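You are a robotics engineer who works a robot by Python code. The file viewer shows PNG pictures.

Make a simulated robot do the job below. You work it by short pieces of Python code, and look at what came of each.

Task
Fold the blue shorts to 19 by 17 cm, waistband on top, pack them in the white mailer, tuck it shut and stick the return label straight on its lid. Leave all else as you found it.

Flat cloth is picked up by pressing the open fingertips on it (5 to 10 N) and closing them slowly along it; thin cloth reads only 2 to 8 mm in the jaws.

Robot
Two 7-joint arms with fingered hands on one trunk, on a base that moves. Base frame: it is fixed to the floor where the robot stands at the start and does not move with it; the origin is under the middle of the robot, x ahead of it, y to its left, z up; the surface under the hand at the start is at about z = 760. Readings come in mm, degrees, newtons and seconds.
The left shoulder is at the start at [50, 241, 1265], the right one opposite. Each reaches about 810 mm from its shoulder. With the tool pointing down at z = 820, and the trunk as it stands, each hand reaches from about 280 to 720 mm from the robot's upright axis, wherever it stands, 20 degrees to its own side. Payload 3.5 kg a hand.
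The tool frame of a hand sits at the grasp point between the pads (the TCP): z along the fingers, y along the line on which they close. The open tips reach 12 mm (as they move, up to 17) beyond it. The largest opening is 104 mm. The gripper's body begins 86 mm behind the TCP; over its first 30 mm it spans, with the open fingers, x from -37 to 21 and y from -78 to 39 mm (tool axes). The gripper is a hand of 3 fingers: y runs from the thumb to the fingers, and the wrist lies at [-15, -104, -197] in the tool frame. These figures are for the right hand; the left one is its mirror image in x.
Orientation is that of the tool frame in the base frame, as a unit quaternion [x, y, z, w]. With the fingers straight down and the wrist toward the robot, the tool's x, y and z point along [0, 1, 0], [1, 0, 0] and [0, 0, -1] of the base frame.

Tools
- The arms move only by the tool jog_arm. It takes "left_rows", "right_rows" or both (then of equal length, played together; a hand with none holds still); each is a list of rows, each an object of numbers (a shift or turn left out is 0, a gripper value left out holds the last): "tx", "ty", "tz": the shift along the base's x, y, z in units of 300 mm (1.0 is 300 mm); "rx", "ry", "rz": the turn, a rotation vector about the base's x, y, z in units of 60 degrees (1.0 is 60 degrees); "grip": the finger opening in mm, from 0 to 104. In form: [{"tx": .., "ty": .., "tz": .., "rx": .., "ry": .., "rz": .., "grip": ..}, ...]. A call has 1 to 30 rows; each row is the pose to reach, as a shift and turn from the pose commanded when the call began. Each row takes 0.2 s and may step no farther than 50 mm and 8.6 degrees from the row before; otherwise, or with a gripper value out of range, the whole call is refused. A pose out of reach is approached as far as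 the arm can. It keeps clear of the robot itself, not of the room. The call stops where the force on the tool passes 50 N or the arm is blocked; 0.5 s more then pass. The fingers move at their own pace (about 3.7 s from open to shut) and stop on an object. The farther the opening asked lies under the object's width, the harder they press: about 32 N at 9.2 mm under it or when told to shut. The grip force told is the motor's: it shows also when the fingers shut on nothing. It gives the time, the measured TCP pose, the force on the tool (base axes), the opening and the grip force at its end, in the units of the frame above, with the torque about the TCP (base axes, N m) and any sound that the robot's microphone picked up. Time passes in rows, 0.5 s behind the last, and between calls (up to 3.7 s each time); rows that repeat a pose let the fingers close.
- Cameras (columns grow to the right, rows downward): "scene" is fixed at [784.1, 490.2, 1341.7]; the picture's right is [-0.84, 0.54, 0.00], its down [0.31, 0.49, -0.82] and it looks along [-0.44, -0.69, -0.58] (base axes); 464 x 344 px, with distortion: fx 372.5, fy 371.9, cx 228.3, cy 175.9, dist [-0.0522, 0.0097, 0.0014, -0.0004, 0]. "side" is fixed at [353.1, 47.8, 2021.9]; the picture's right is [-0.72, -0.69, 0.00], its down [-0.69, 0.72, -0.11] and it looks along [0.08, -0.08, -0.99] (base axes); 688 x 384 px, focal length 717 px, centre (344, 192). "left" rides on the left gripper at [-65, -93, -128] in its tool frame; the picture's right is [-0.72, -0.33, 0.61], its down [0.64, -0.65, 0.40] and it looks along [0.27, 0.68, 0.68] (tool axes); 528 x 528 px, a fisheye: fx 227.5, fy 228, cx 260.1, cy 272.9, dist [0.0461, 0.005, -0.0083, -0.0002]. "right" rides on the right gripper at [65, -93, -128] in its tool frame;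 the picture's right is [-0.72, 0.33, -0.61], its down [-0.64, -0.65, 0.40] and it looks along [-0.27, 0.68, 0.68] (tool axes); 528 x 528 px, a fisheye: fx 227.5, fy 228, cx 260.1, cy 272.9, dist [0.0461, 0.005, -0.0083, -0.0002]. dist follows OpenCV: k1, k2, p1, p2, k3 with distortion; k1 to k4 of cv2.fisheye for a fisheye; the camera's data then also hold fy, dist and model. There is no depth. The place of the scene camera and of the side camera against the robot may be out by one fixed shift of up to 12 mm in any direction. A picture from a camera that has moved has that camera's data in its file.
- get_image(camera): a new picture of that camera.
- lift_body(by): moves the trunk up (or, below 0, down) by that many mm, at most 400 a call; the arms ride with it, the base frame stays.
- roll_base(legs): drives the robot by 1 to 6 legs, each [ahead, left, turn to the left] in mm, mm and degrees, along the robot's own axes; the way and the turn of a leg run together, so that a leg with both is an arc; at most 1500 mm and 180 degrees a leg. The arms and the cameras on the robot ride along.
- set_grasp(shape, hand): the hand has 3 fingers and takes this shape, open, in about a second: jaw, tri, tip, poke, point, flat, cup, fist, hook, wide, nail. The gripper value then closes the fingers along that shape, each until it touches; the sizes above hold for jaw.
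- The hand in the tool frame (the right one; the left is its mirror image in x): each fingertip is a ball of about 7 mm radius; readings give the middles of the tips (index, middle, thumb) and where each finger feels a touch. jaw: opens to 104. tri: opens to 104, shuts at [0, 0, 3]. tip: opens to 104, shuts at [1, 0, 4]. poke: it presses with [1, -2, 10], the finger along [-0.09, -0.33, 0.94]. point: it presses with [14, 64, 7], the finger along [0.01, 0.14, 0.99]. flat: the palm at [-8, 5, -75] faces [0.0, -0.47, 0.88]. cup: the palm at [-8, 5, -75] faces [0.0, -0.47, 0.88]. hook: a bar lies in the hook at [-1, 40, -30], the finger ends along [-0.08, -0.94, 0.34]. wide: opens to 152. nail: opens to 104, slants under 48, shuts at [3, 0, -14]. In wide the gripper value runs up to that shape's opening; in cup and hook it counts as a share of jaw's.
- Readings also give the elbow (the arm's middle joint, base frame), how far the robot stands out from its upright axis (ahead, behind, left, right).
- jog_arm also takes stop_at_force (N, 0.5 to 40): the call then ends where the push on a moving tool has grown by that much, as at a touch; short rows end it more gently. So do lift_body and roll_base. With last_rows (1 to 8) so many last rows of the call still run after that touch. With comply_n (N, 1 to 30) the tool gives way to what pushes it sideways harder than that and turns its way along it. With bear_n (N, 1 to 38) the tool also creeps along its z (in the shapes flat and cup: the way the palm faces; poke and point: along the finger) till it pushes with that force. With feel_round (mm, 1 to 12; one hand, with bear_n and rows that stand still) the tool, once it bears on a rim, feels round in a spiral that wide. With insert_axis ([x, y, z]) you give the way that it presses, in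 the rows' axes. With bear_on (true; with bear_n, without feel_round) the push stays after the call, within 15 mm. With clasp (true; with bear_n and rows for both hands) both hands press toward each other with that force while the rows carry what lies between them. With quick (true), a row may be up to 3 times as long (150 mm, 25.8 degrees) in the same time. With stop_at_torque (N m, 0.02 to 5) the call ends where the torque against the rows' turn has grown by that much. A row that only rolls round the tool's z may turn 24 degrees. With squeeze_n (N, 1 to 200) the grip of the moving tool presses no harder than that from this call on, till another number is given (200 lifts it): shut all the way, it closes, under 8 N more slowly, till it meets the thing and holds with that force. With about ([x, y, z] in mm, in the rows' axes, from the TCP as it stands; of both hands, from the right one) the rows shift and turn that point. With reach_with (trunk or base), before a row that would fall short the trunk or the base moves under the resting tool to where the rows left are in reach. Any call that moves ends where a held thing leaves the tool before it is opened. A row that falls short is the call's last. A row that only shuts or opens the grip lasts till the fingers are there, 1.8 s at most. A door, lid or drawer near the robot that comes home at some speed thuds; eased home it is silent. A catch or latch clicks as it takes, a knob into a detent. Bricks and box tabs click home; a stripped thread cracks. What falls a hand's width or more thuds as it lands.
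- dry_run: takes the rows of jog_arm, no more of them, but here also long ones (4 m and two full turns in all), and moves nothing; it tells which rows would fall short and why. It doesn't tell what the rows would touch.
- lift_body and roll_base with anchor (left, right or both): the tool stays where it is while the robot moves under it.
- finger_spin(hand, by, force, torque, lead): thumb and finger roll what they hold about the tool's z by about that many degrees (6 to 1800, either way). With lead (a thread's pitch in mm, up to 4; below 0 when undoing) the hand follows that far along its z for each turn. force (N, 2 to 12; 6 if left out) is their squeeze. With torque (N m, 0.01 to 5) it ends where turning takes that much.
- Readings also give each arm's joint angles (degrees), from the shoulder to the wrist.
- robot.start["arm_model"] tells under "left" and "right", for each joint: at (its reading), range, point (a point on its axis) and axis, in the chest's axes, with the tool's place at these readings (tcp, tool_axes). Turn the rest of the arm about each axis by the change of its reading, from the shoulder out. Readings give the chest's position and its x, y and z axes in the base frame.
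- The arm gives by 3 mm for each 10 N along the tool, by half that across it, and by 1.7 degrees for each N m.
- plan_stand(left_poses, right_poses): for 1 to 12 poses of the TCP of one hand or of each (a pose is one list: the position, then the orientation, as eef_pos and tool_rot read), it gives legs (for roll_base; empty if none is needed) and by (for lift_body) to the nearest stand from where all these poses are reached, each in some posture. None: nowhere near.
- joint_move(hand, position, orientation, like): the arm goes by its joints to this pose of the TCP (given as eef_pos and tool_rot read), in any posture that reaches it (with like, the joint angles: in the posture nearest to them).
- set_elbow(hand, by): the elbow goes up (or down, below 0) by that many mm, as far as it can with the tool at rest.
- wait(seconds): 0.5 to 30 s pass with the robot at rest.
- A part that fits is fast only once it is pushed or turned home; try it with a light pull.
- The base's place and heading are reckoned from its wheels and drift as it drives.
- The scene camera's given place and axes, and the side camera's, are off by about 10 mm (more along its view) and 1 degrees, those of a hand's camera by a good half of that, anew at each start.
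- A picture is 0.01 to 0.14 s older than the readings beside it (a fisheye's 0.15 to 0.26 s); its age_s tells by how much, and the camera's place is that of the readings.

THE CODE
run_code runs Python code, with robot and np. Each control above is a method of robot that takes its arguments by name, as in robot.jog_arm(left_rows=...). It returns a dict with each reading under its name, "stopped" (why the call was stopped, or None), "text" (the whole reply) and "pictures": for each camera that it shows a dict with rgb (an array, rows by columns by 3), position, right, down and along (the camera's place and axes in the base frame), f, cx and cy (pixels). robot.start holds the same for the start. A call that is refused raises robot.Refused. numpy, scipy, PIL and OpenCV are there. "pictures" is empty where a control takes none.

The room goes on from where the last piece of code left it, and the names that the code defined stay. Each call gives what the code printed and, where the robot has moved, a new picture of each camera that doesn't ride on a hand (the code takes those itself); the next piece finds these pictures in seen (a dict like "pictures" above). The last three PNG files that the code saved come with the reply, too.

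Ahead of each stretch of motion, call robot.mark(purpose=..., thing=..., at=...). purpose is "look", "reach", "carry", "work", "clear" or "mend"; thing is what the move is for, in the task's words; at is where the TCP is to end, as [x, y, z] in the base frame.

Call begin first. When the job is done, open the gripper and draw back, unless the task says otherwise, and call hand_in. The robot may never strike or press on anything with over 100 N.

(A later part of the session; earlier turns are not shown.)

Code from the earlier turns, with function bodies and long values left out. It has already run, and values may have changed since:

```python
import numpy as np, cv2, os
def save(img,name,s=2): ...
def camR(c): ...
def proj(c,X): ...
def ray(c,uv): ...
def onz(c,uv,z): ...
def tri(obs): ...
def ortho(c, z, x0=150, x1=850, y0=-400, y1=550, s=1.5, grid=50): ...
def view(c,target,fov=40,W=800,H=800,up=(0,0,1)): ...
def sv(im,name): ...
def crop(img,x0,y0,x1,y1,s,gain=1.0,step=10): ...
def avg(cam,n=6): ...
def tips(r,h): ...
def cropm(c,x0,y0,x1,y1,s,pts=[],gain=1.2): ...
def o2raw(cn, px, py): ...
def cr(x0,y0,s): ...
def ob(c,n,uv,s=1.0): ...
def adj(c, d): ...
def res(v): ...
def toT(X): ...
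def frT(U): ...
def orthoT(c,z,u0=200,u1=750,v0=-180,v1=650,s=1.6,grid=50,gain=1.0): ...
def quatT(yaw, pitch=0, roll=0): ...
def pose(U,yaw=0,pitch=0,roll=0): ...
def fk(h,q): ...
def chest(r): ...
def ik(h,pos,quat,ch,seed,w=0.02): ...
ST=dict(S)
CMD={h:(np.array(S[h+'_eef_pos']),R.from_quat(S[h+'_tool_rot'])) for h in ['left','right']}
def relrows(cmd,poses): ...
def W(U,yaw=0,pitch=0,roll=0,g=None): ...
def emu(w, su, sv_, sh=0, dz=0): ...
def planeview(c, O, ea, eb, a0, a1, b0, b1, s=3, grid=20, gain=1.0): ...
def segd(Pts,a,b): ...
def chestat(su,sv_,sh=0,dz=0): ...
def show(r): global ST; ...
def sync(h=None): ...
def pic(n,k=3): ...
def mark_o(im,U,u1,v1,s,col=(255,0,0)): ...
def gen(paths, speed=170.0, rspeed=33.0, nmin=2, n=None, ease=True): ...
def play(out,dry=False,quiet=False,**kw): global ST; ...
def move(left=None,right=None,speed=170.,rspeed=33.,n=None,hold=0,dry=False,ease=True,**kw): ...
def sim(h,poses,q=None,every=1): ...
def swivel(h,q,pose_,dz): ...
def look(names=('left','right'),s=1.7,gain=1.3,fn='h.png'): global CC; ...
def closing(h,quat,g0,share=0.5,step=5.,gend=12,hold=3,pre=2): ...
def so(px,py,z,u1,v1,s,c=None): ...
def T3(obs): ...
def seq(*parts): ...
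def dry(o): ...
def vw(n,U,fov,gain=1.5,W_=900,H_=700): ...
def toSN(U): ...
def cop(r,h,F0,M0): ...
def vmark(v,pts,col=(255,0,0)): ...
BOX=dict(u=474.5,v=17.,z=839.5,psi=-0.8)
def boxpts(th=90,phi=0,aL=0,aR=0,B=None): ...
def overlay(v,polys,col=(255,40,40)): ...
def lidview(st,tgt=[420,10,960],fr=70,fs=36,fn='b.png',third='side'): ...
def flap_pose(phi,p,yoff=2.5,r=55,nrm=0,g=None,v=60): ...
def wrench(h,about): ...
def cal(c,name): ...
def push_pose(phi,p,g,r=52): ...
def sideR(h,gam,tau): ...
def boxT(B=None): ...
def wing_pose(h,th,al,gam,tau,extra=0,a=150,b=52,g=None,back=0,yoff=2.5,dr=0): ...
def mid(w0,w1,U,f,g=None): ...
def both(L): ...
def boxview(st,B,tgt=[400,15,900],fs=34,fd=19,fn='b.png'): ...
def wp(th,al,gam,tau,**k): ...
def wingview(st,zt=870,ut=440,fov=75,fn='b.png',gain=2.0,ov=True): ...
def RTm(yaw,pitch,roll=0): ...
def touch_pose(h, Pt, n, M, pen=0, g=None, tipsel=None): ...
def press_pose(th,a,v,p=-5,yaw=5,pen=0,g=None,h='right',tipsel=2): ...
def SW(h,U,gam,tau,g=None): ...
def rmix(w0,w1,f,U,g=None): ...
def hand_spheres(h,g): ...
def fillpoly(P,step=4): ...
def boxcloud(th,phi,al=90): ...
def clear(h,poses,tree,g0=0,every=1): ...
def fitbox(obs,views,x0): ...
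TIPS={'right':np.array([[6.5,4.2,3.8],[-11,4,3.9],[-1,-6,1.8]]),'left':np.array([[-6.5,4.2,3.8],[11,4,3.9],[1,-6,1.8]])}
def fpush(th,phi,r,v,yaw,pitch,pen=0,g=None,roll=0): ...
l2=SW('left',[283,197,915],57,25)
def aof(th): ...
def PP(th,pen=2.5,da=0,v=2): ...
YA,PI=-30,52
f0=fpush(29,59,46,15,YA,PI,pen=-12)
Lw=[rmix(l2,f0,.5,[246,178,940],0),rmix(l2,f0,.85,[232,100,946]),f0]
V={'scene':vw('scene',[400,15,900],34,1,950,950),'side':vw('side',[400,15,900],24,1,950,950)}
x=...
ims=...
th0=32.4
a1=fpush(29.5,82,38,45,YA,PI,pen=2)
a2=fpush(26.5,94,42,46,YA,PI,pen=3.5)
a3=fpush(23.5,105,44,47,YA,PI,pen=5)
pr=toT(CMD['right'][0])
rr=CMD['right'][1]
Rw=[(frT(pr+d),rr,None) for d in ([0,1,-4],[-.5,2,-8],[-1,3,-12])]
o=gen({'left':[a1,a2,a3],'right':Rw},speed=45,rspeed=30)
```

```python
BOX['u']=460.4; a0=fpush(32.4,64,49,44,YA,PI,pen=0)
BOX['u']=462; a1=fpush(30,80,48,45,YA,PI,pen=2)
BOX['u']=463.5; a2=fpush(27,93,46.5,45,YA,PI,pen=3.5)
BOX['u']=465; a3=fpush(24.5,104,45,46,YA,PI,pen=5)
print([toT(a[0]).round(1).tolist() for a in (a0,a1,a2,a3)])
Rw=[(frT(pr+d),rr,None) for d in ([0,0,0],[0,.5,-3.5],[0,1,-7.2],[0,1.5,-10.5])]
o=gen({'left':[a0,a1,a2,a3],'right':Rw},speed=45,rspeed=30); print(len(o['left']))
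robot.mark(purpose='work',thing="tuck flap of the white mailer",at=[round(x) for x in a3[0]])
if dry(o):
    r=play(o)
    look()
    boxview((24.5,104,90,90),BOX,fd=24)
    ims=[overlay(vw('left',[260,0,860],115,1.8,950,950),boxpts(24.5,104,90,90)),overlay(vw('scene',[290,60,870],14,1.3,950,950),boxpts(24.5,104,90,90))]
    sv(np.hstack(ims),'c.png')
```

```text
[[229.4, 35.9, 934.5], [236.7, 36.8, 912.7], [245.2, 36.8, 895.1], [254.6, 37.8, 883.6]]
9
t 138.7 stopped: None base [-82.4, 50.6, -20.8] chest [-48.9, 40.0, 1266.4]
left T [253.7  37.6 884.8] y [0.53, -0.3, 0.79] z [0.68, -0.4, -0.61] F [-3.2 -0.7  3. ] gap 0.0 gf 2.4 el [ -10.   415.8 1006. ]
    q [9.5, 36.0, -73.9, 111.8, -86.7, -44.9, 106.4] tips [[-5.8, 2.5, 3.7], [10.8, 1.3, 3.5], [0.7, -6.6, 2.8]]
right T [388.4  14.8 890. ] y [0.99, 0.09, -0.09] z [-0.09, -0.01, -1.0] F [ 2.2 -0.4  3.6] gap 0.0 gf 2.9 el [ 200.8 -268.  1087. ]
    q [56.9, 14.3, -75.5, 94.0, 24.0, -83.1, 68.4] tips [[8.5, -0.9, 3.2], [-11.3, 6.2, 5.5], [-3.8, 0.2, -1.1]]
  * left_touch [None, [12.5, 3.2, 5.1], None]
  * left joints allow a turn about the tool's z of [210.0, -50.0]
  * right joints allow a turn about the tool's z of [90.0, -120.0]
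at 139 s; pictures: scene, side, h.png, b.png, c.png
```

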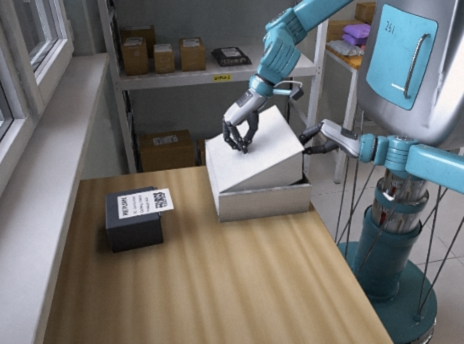

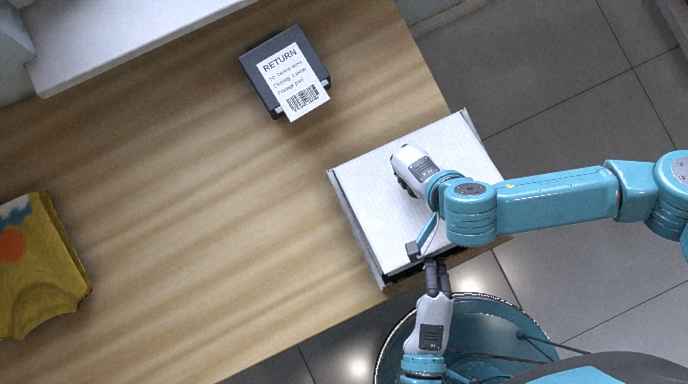

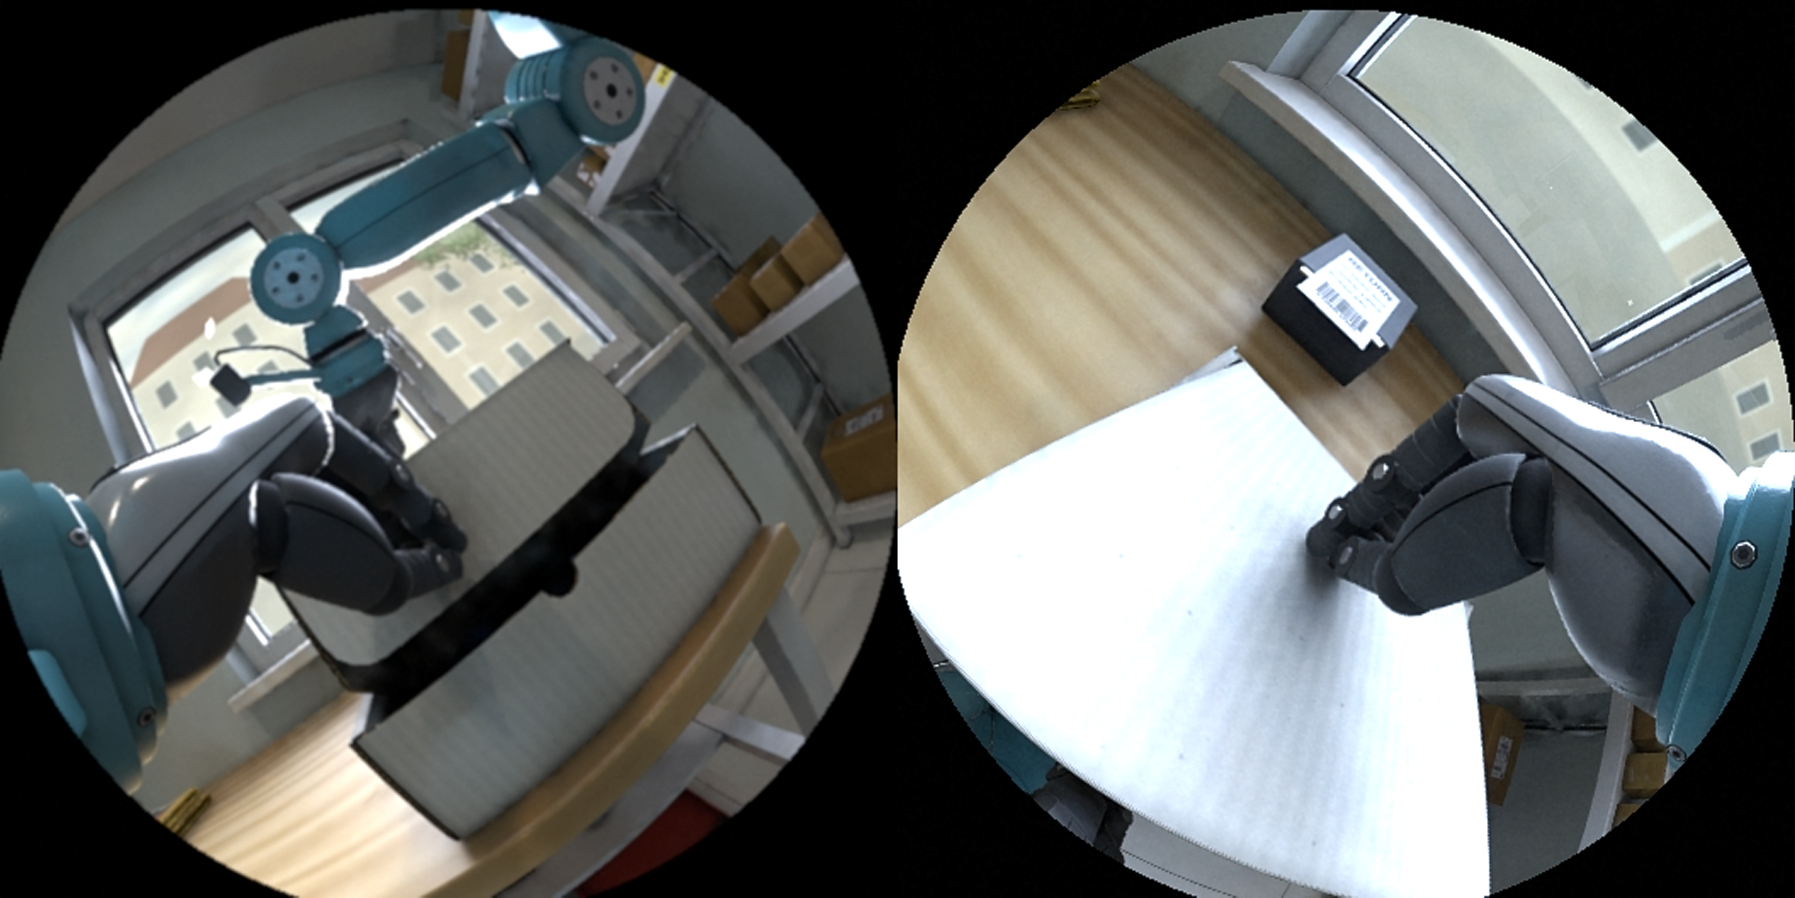

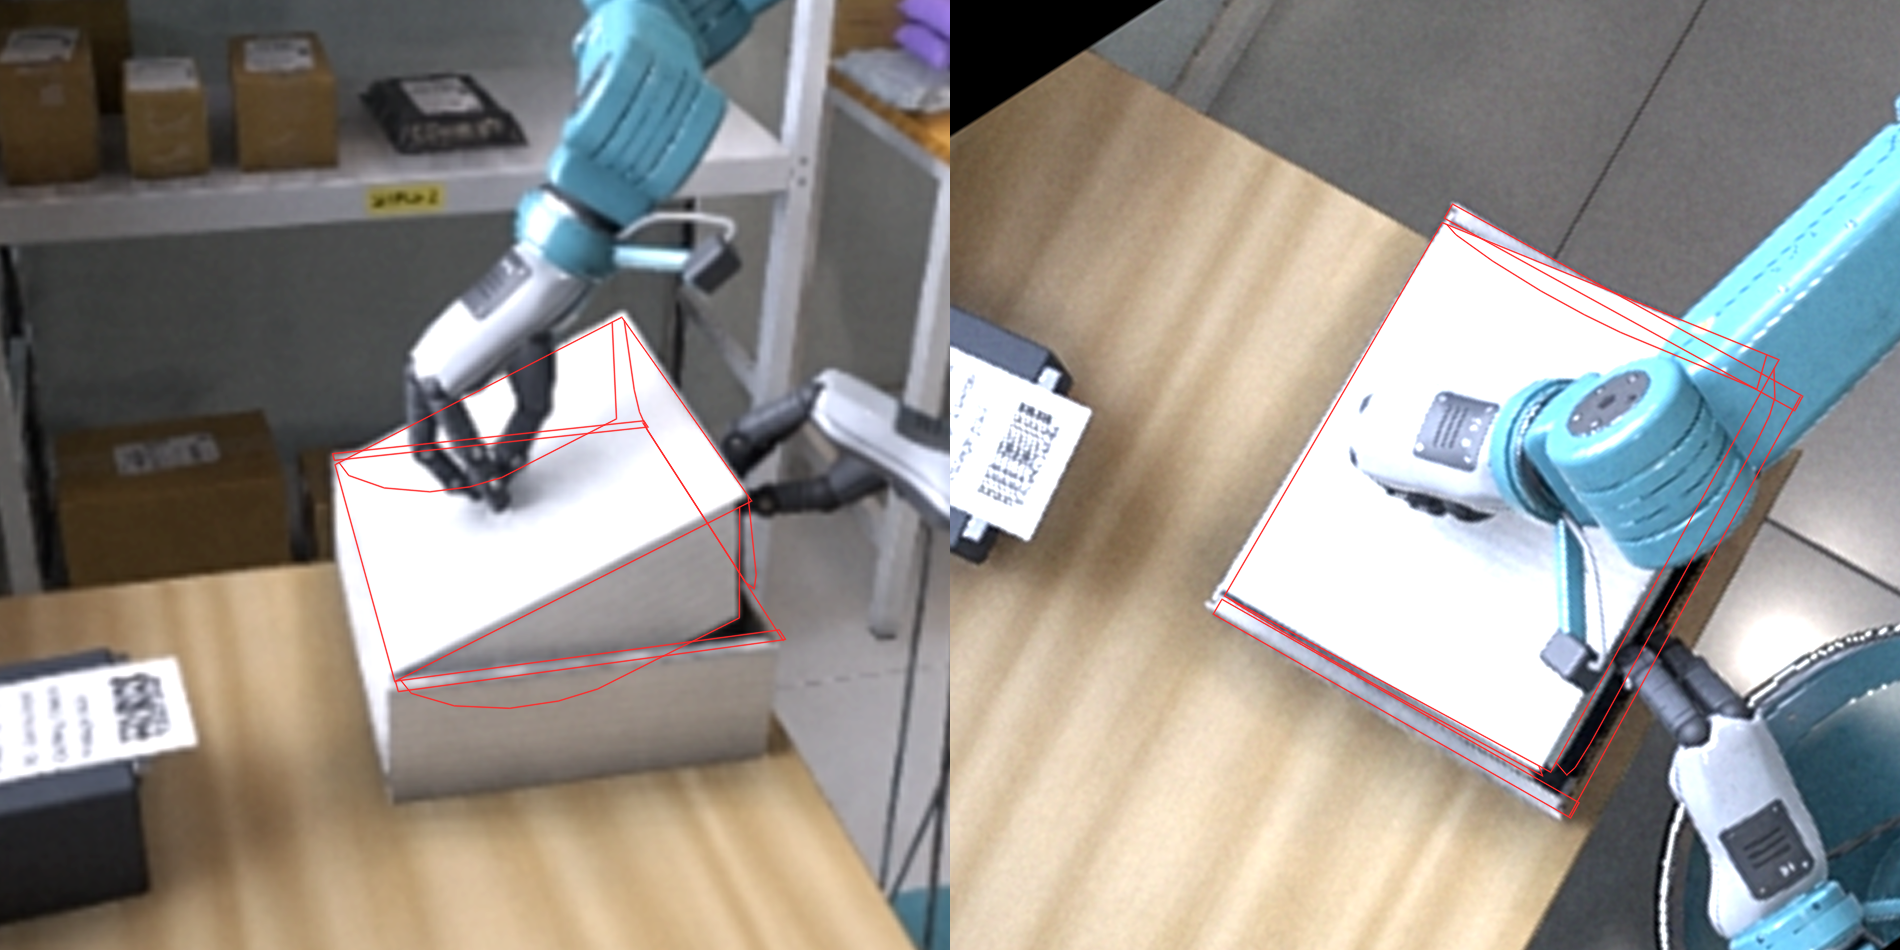

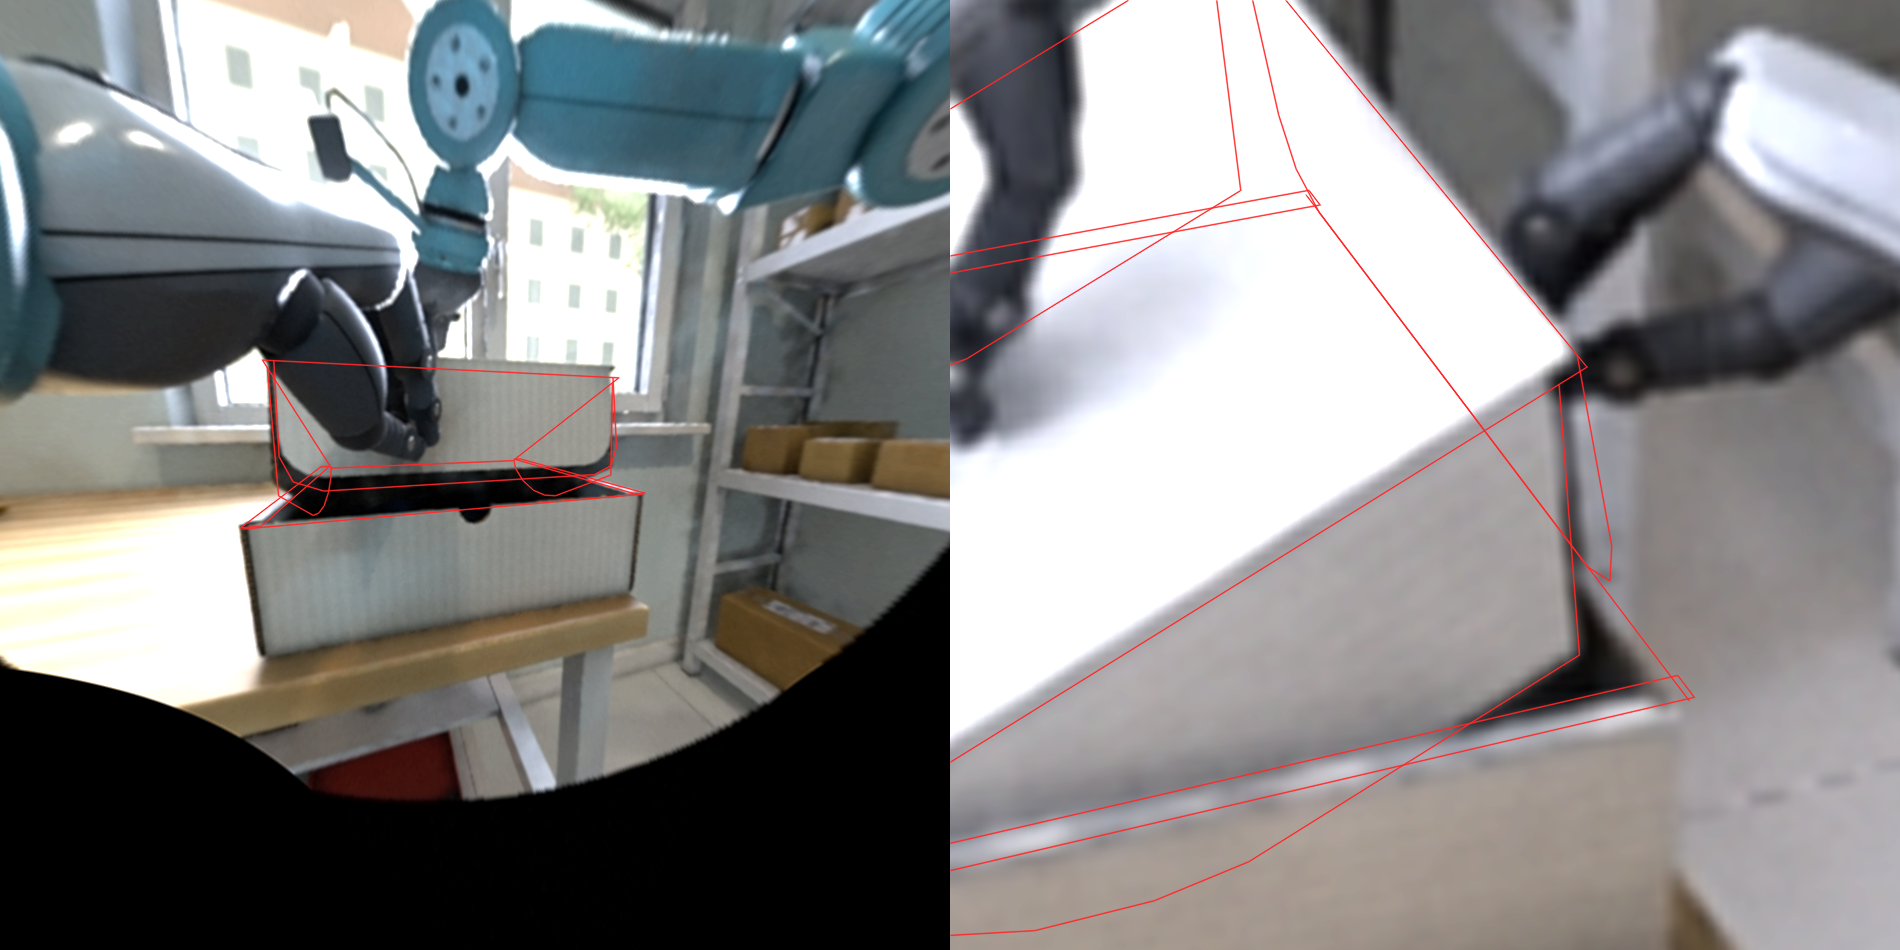

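```python
V={'scene':vw('scene',[400,15,900],34,1,950,950),'side':vw('side',[400,15,900],24,1,950,950),'left':vw('left',[260,0,860],115,1,950,950)}
x=fitbox([('scene','fR',(625,314)),('scene','fL',(749,495)),('scene','hL',(392,677)),('scene','bBL',(393,801)),('scene','bFL',(768,754)),('scene','tFL',(779,643)),('side','tBR',(1455-950,203)),('side','tBL',(1205-950,605)),('side','fL',(1545-950,767)),('side','tFL',(1565-950,818)),('left','tFL',(242,526)),('left','tFR',(642,493)),('left','fR',(613,369))],V,[465,0,0,25,104])
BOX.update(u=x[0],v=x[1],psi=x[2]); Rb,O=boxT()
tl=(toT(tips(ST,'left'))-O)@Rb; trr=(toT(tips(ST,'right'))-O)@Rb; print(tl,trr)
t=np.radians(x[3]); C=209.5*np.array([np.cos(t),np.sin(t)]); d=np.array([-tl[1,0],tl[1,2]])-C
de=np.degrees(np.arctan2(d[1],d[0])-np.arcsin(8.7/np.linalg.norm(d))); print('r',np.linalg.norm(d),'delta',de,'phi',x[3]-de,'tip',C+72*np.array([np.cos(np.radians(de)),np.sin(np.radians(de))]))
print('presser above lid',[round(p[2]*np.cos(t)+p[0]*np.sin(t),1) for p in trr])
```

```text
[465.1  -4.4  -1.1  25.6 104. ] [-2.8 -1.9 -3.7  1.1 -2.5  1.7  0.8  5.8 -0.6  2.   2.7 -2.2  0.2 -2.9  3.9  0.8 -2.2  1.8  0.  -0.9 -2.6  0.1  3.1  0.2  5.   3.3  0. ]
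[[-211.1   30.6   45.1]
 [-203.9   45.6   44.1]
 [-213.5   39.3   38.4]] [[-79.2  26.1  47.4]
 [-70.2   7.1  44.5]
 [-76.4  14.   51.6]]
r 48.74890453386492 delta -82.42665664818085 phi 108.01735471016883 tip [198.4  19.1]
presser above lid [np.float64(8.5), np.float64(9.8), np.float64(13.5)]
at 139 s; pictures: none, as the robot has not moved
```

```python
pl=toT(CMD['left'][0]); rl=CMD['left'][1]; pr=toT(CMD['right'][0]); rr=CMD['right'][1]
Lw=[(frT(pl+d),rl,None) for d in ([-3.5,0,-14],[-7,0,-22])]
Rw=[(frT(pr+d),rr,None) for d in ([-2.5,0,-7.8],[-4.5,0,-15.5])]
o=gen({'left':Lw,'right':Rw},speed=28,rspeed=30); print(len(o['left']))
if dry(o):
    r=play(o)
    look()
    boxview((16.5,104,90,90),BOX,fd=24)
    ims=[overlay(vw('left',[255,-20,850],80,1.8,950,950),boxpts(16.5,104,90,90)),overlay(vw('scene',[290,60,870],14,1.3,950,950),boxpts(16.5,104,90,90))]
    sv(np.hstack(ims),'c.png')
```

```text
5
t 140.2 stopped: None base [-82.3, 50.7, -20.8] chest [-48.9, 40.1, 1266.4]
left T [245.9  37.9 861. ] y [0.53, -0.3, 0.79] z [0.68, -0.4, -0.61] F [-2.7  0.5  0.1] gap 0.0 gf 3.0 el [ -12.9  409.3 1002. ]
    q [8.9, 34.8, -75.3, 106.7, -91.9, -46.2, 112.0] tips [[-5.8, 2.5, 3.7], [11.6, 0.4, 3.0], [0.9, -6.5, 2.2]]
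right T [385.3  15.4 878. ] y [0.99, 0.09, -0.08] z [-0.08, -0.01, -1.0] F [ 3.7 -0.2  8.5] gap 0.0 gf 3.1 el [ 196.4 -267.6 1081. ]
    q [55.6, 14.3, -76.2, 93.5, 22.4, -81.8, 68.9] tips [[8.7, 0.8, 4.1], [-12.2, 5.3, 4.4], [-3.3, -2.8, -1.3]]
  * left_touch [None, [14.9, 17.8, -1.2], None]
  * right_touch [None, [-7.7, 1.8, 10.1], None]
  * left joints allow a turn about the tool's z of [210.0, -70.0]
  * right joints allow a turn about the tool's z of [90.0, -120.0]
at 140 s; pictures: scene, side, h.png, b.png, c.png
```

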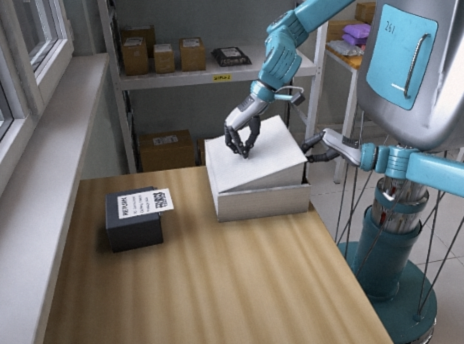

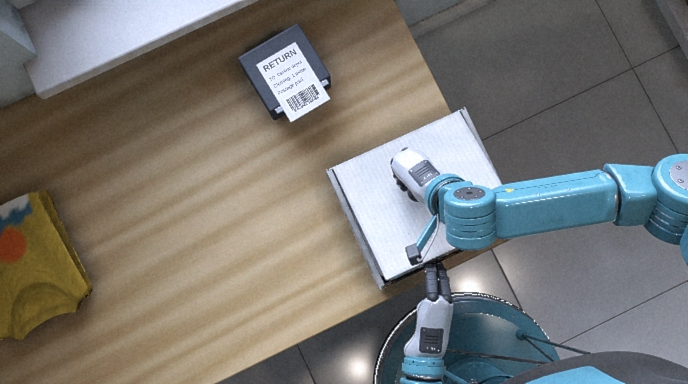

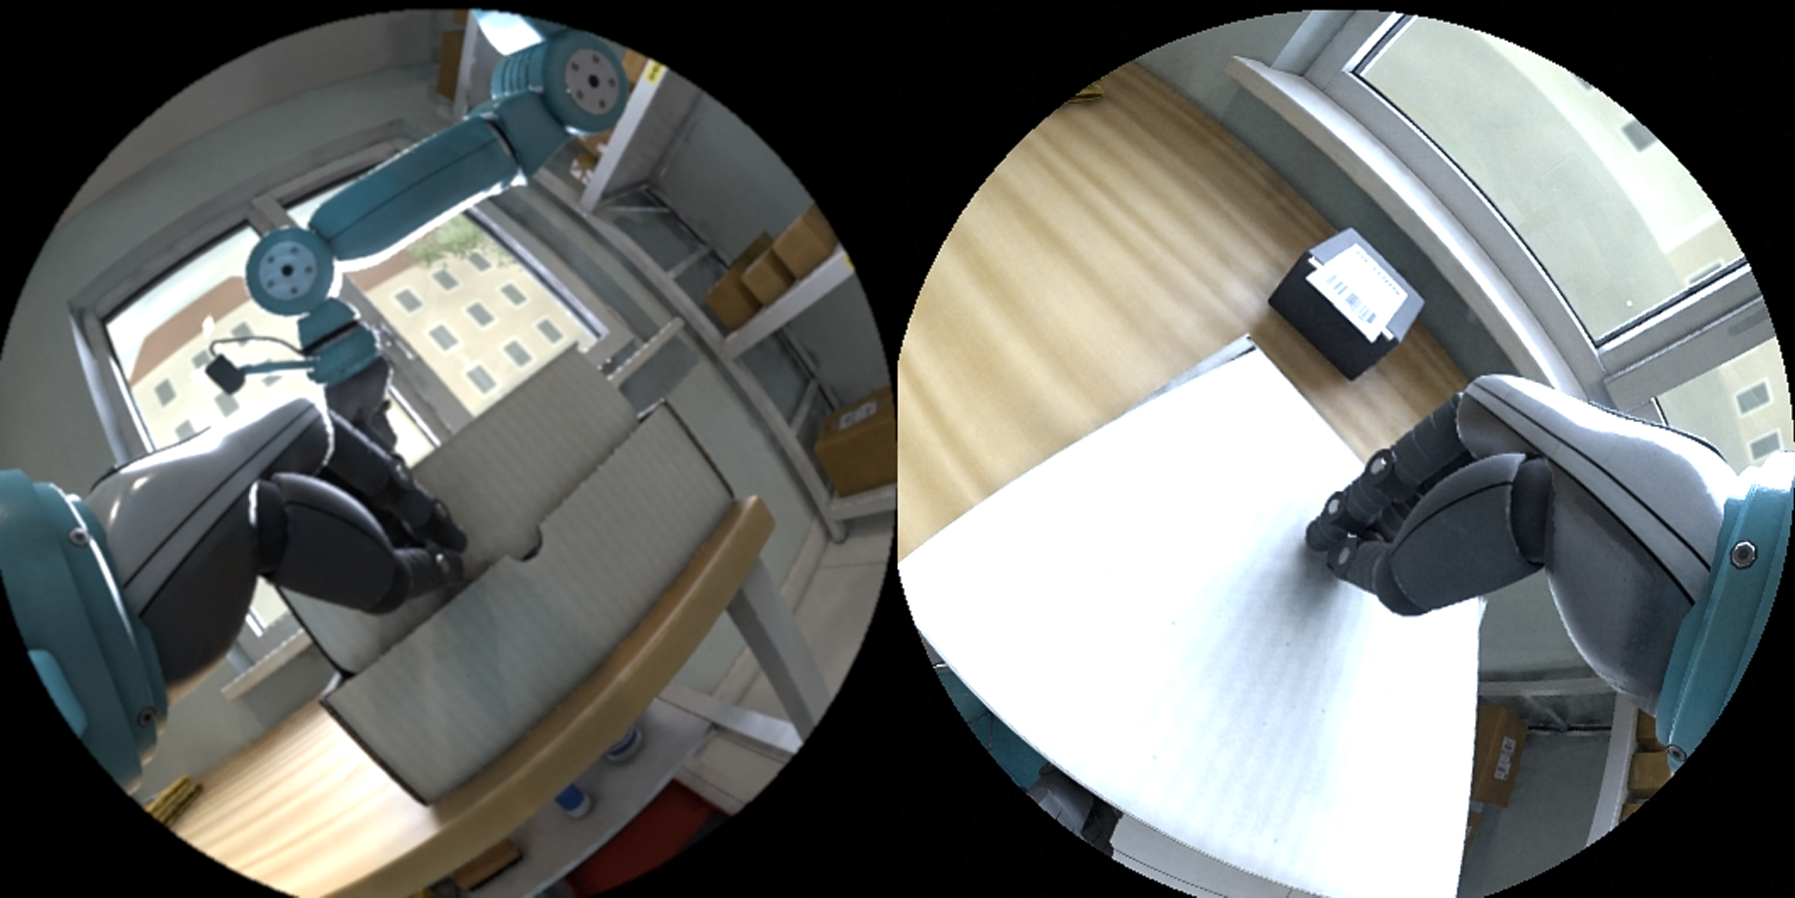

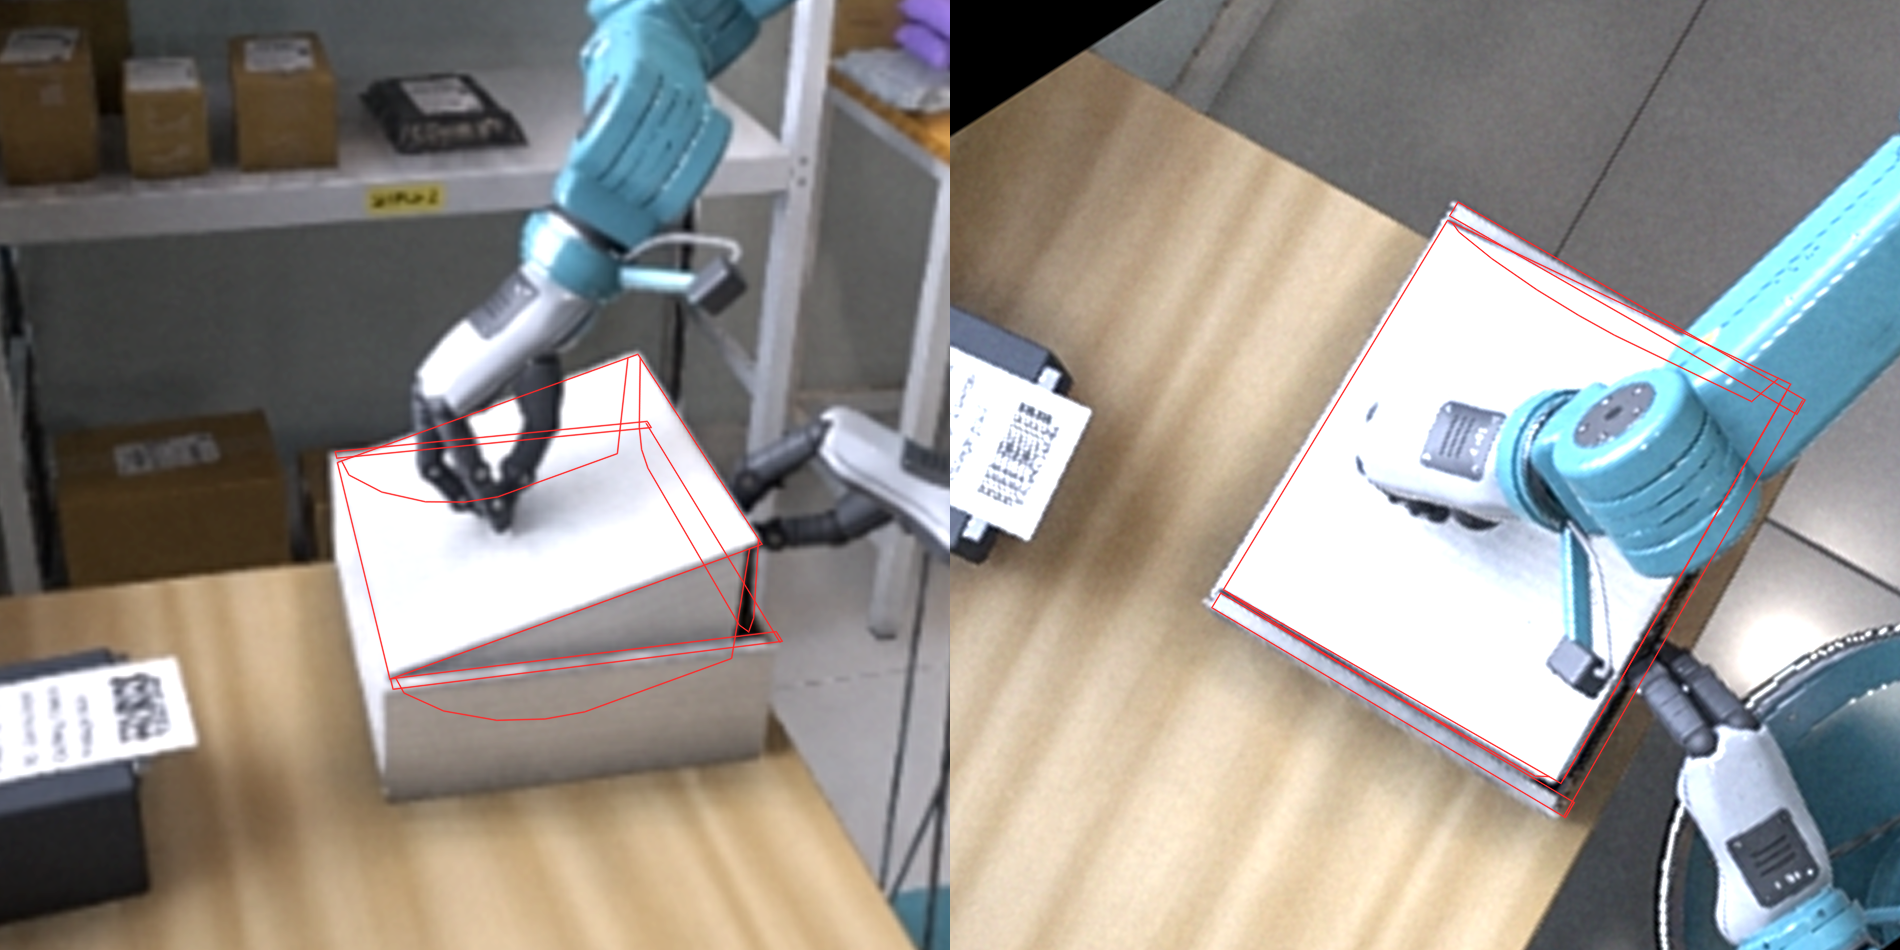

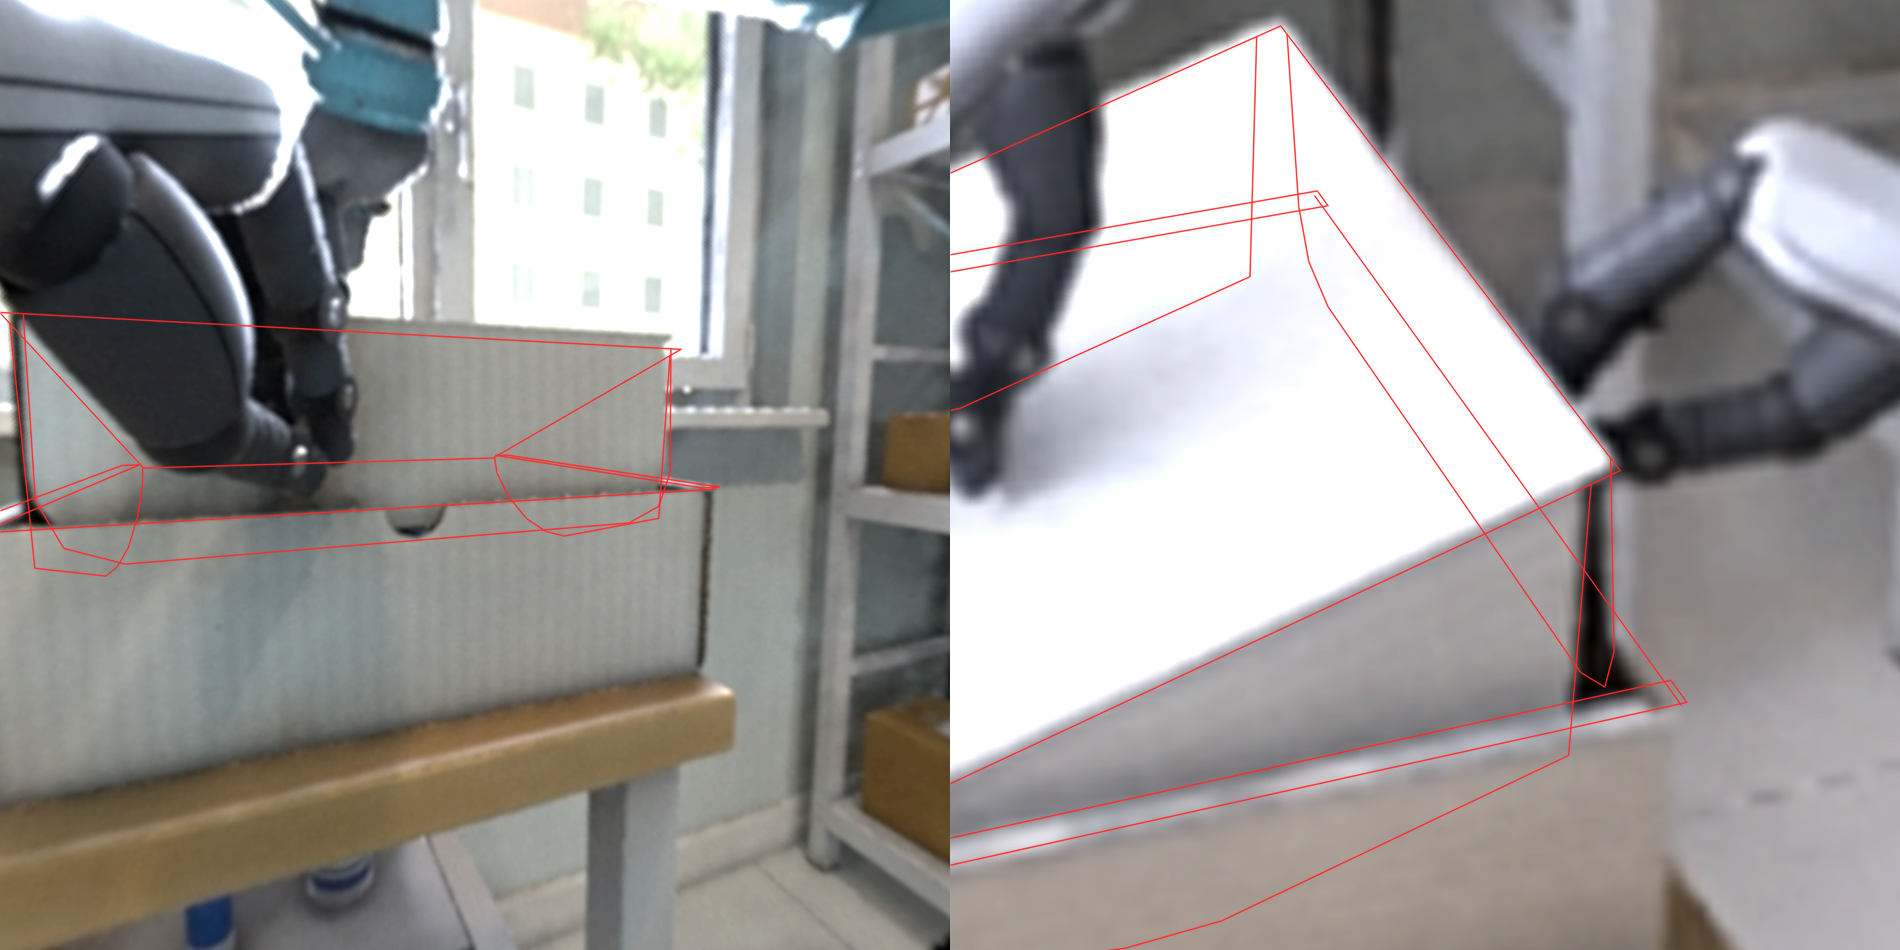

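```python
pl=toT(CMD['left'][0]); rl=CMD['left'][1]; pr=toT(CMD['right'][0]); rr=CMD['right'][1]
Lw=[(frT(pl+d),rl,None) for d in ([-10,2,2],[-22,10,20],[-15,25,45])]
Rw=[(frT(pr+d),rr,None) for d in ([-.3,0,-2],[-1.2,0,-9],[-2,0,-17])]
o=gen({'left':Lw,'right':Rw},speed=45,rspeed=30); print(len(o['left']))
robot.mark(purpose='work',thing="lid of the white mailer",at=[round(x) for x in Rw[-1][0]])
if dry(o):
    r=play(o)
    print([l for l in r['text'].split('\n') if 'sound' in l or 'click' in l])
    look()
    boxview((6,96,90,90),BOX,fd=24)
    ims=[overlay(vw('left',[255,-20,850],80,1.8,950,950),boxpts(6,96,90,90)),overlay(vw('scene',[290,60,870],14,1.3,950,950),boxpts(6,96,90,90))]
    sv(np.hstack(ims),'c.png')
```

```text
8
t 142.6 stopped: None base [-82.4, 50.6, -20.8] chest [-48.6, 39.9, 1266.3]
left T [233.1  62.6 907. ] y [0.53, -0.3, 0.79] z [0.68, -0.4, -0.61] F [1.3 0.1 0.8] gap 0.0 gf 2.9 el [ -24.8  443.3 1024. ]
    q [6.2, 42.4, -73.2, 120.0, -86.6, -45.8, 104.7] tips [[-7.8, 3.4, 5.0], [11.3, 2.6, 3.9], [1.3, -5.5, 2.3]]
right T [382.4  15.6 859.1] y [0.99, 0.09, -0.09] z [-0.09, -0.01, -1.0] F [ 1.6 -1.5  5.7] gap 0.0 gf 3.0 el [ 190.6 -266.5 1073. ]
    q [53.9, 13.9, -77.0, 91.5, 20.8, -79.6, 69.2] tips [[7.9, 0.2, 4.0], [-11.9, 4.1, 4.7], [-3.5, -3.6, 0.0]]
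  * right_touch [None, [-8.2, 2.5, 8.3], None]
  * left joints allow a turn about the tool's z of [190.0, -40.0]
  * right joints allow a turn about the tool's z of [90.0, -120.0]
[]
at 143 s; pictures: scene, side, h.png, b.png, c.png
```

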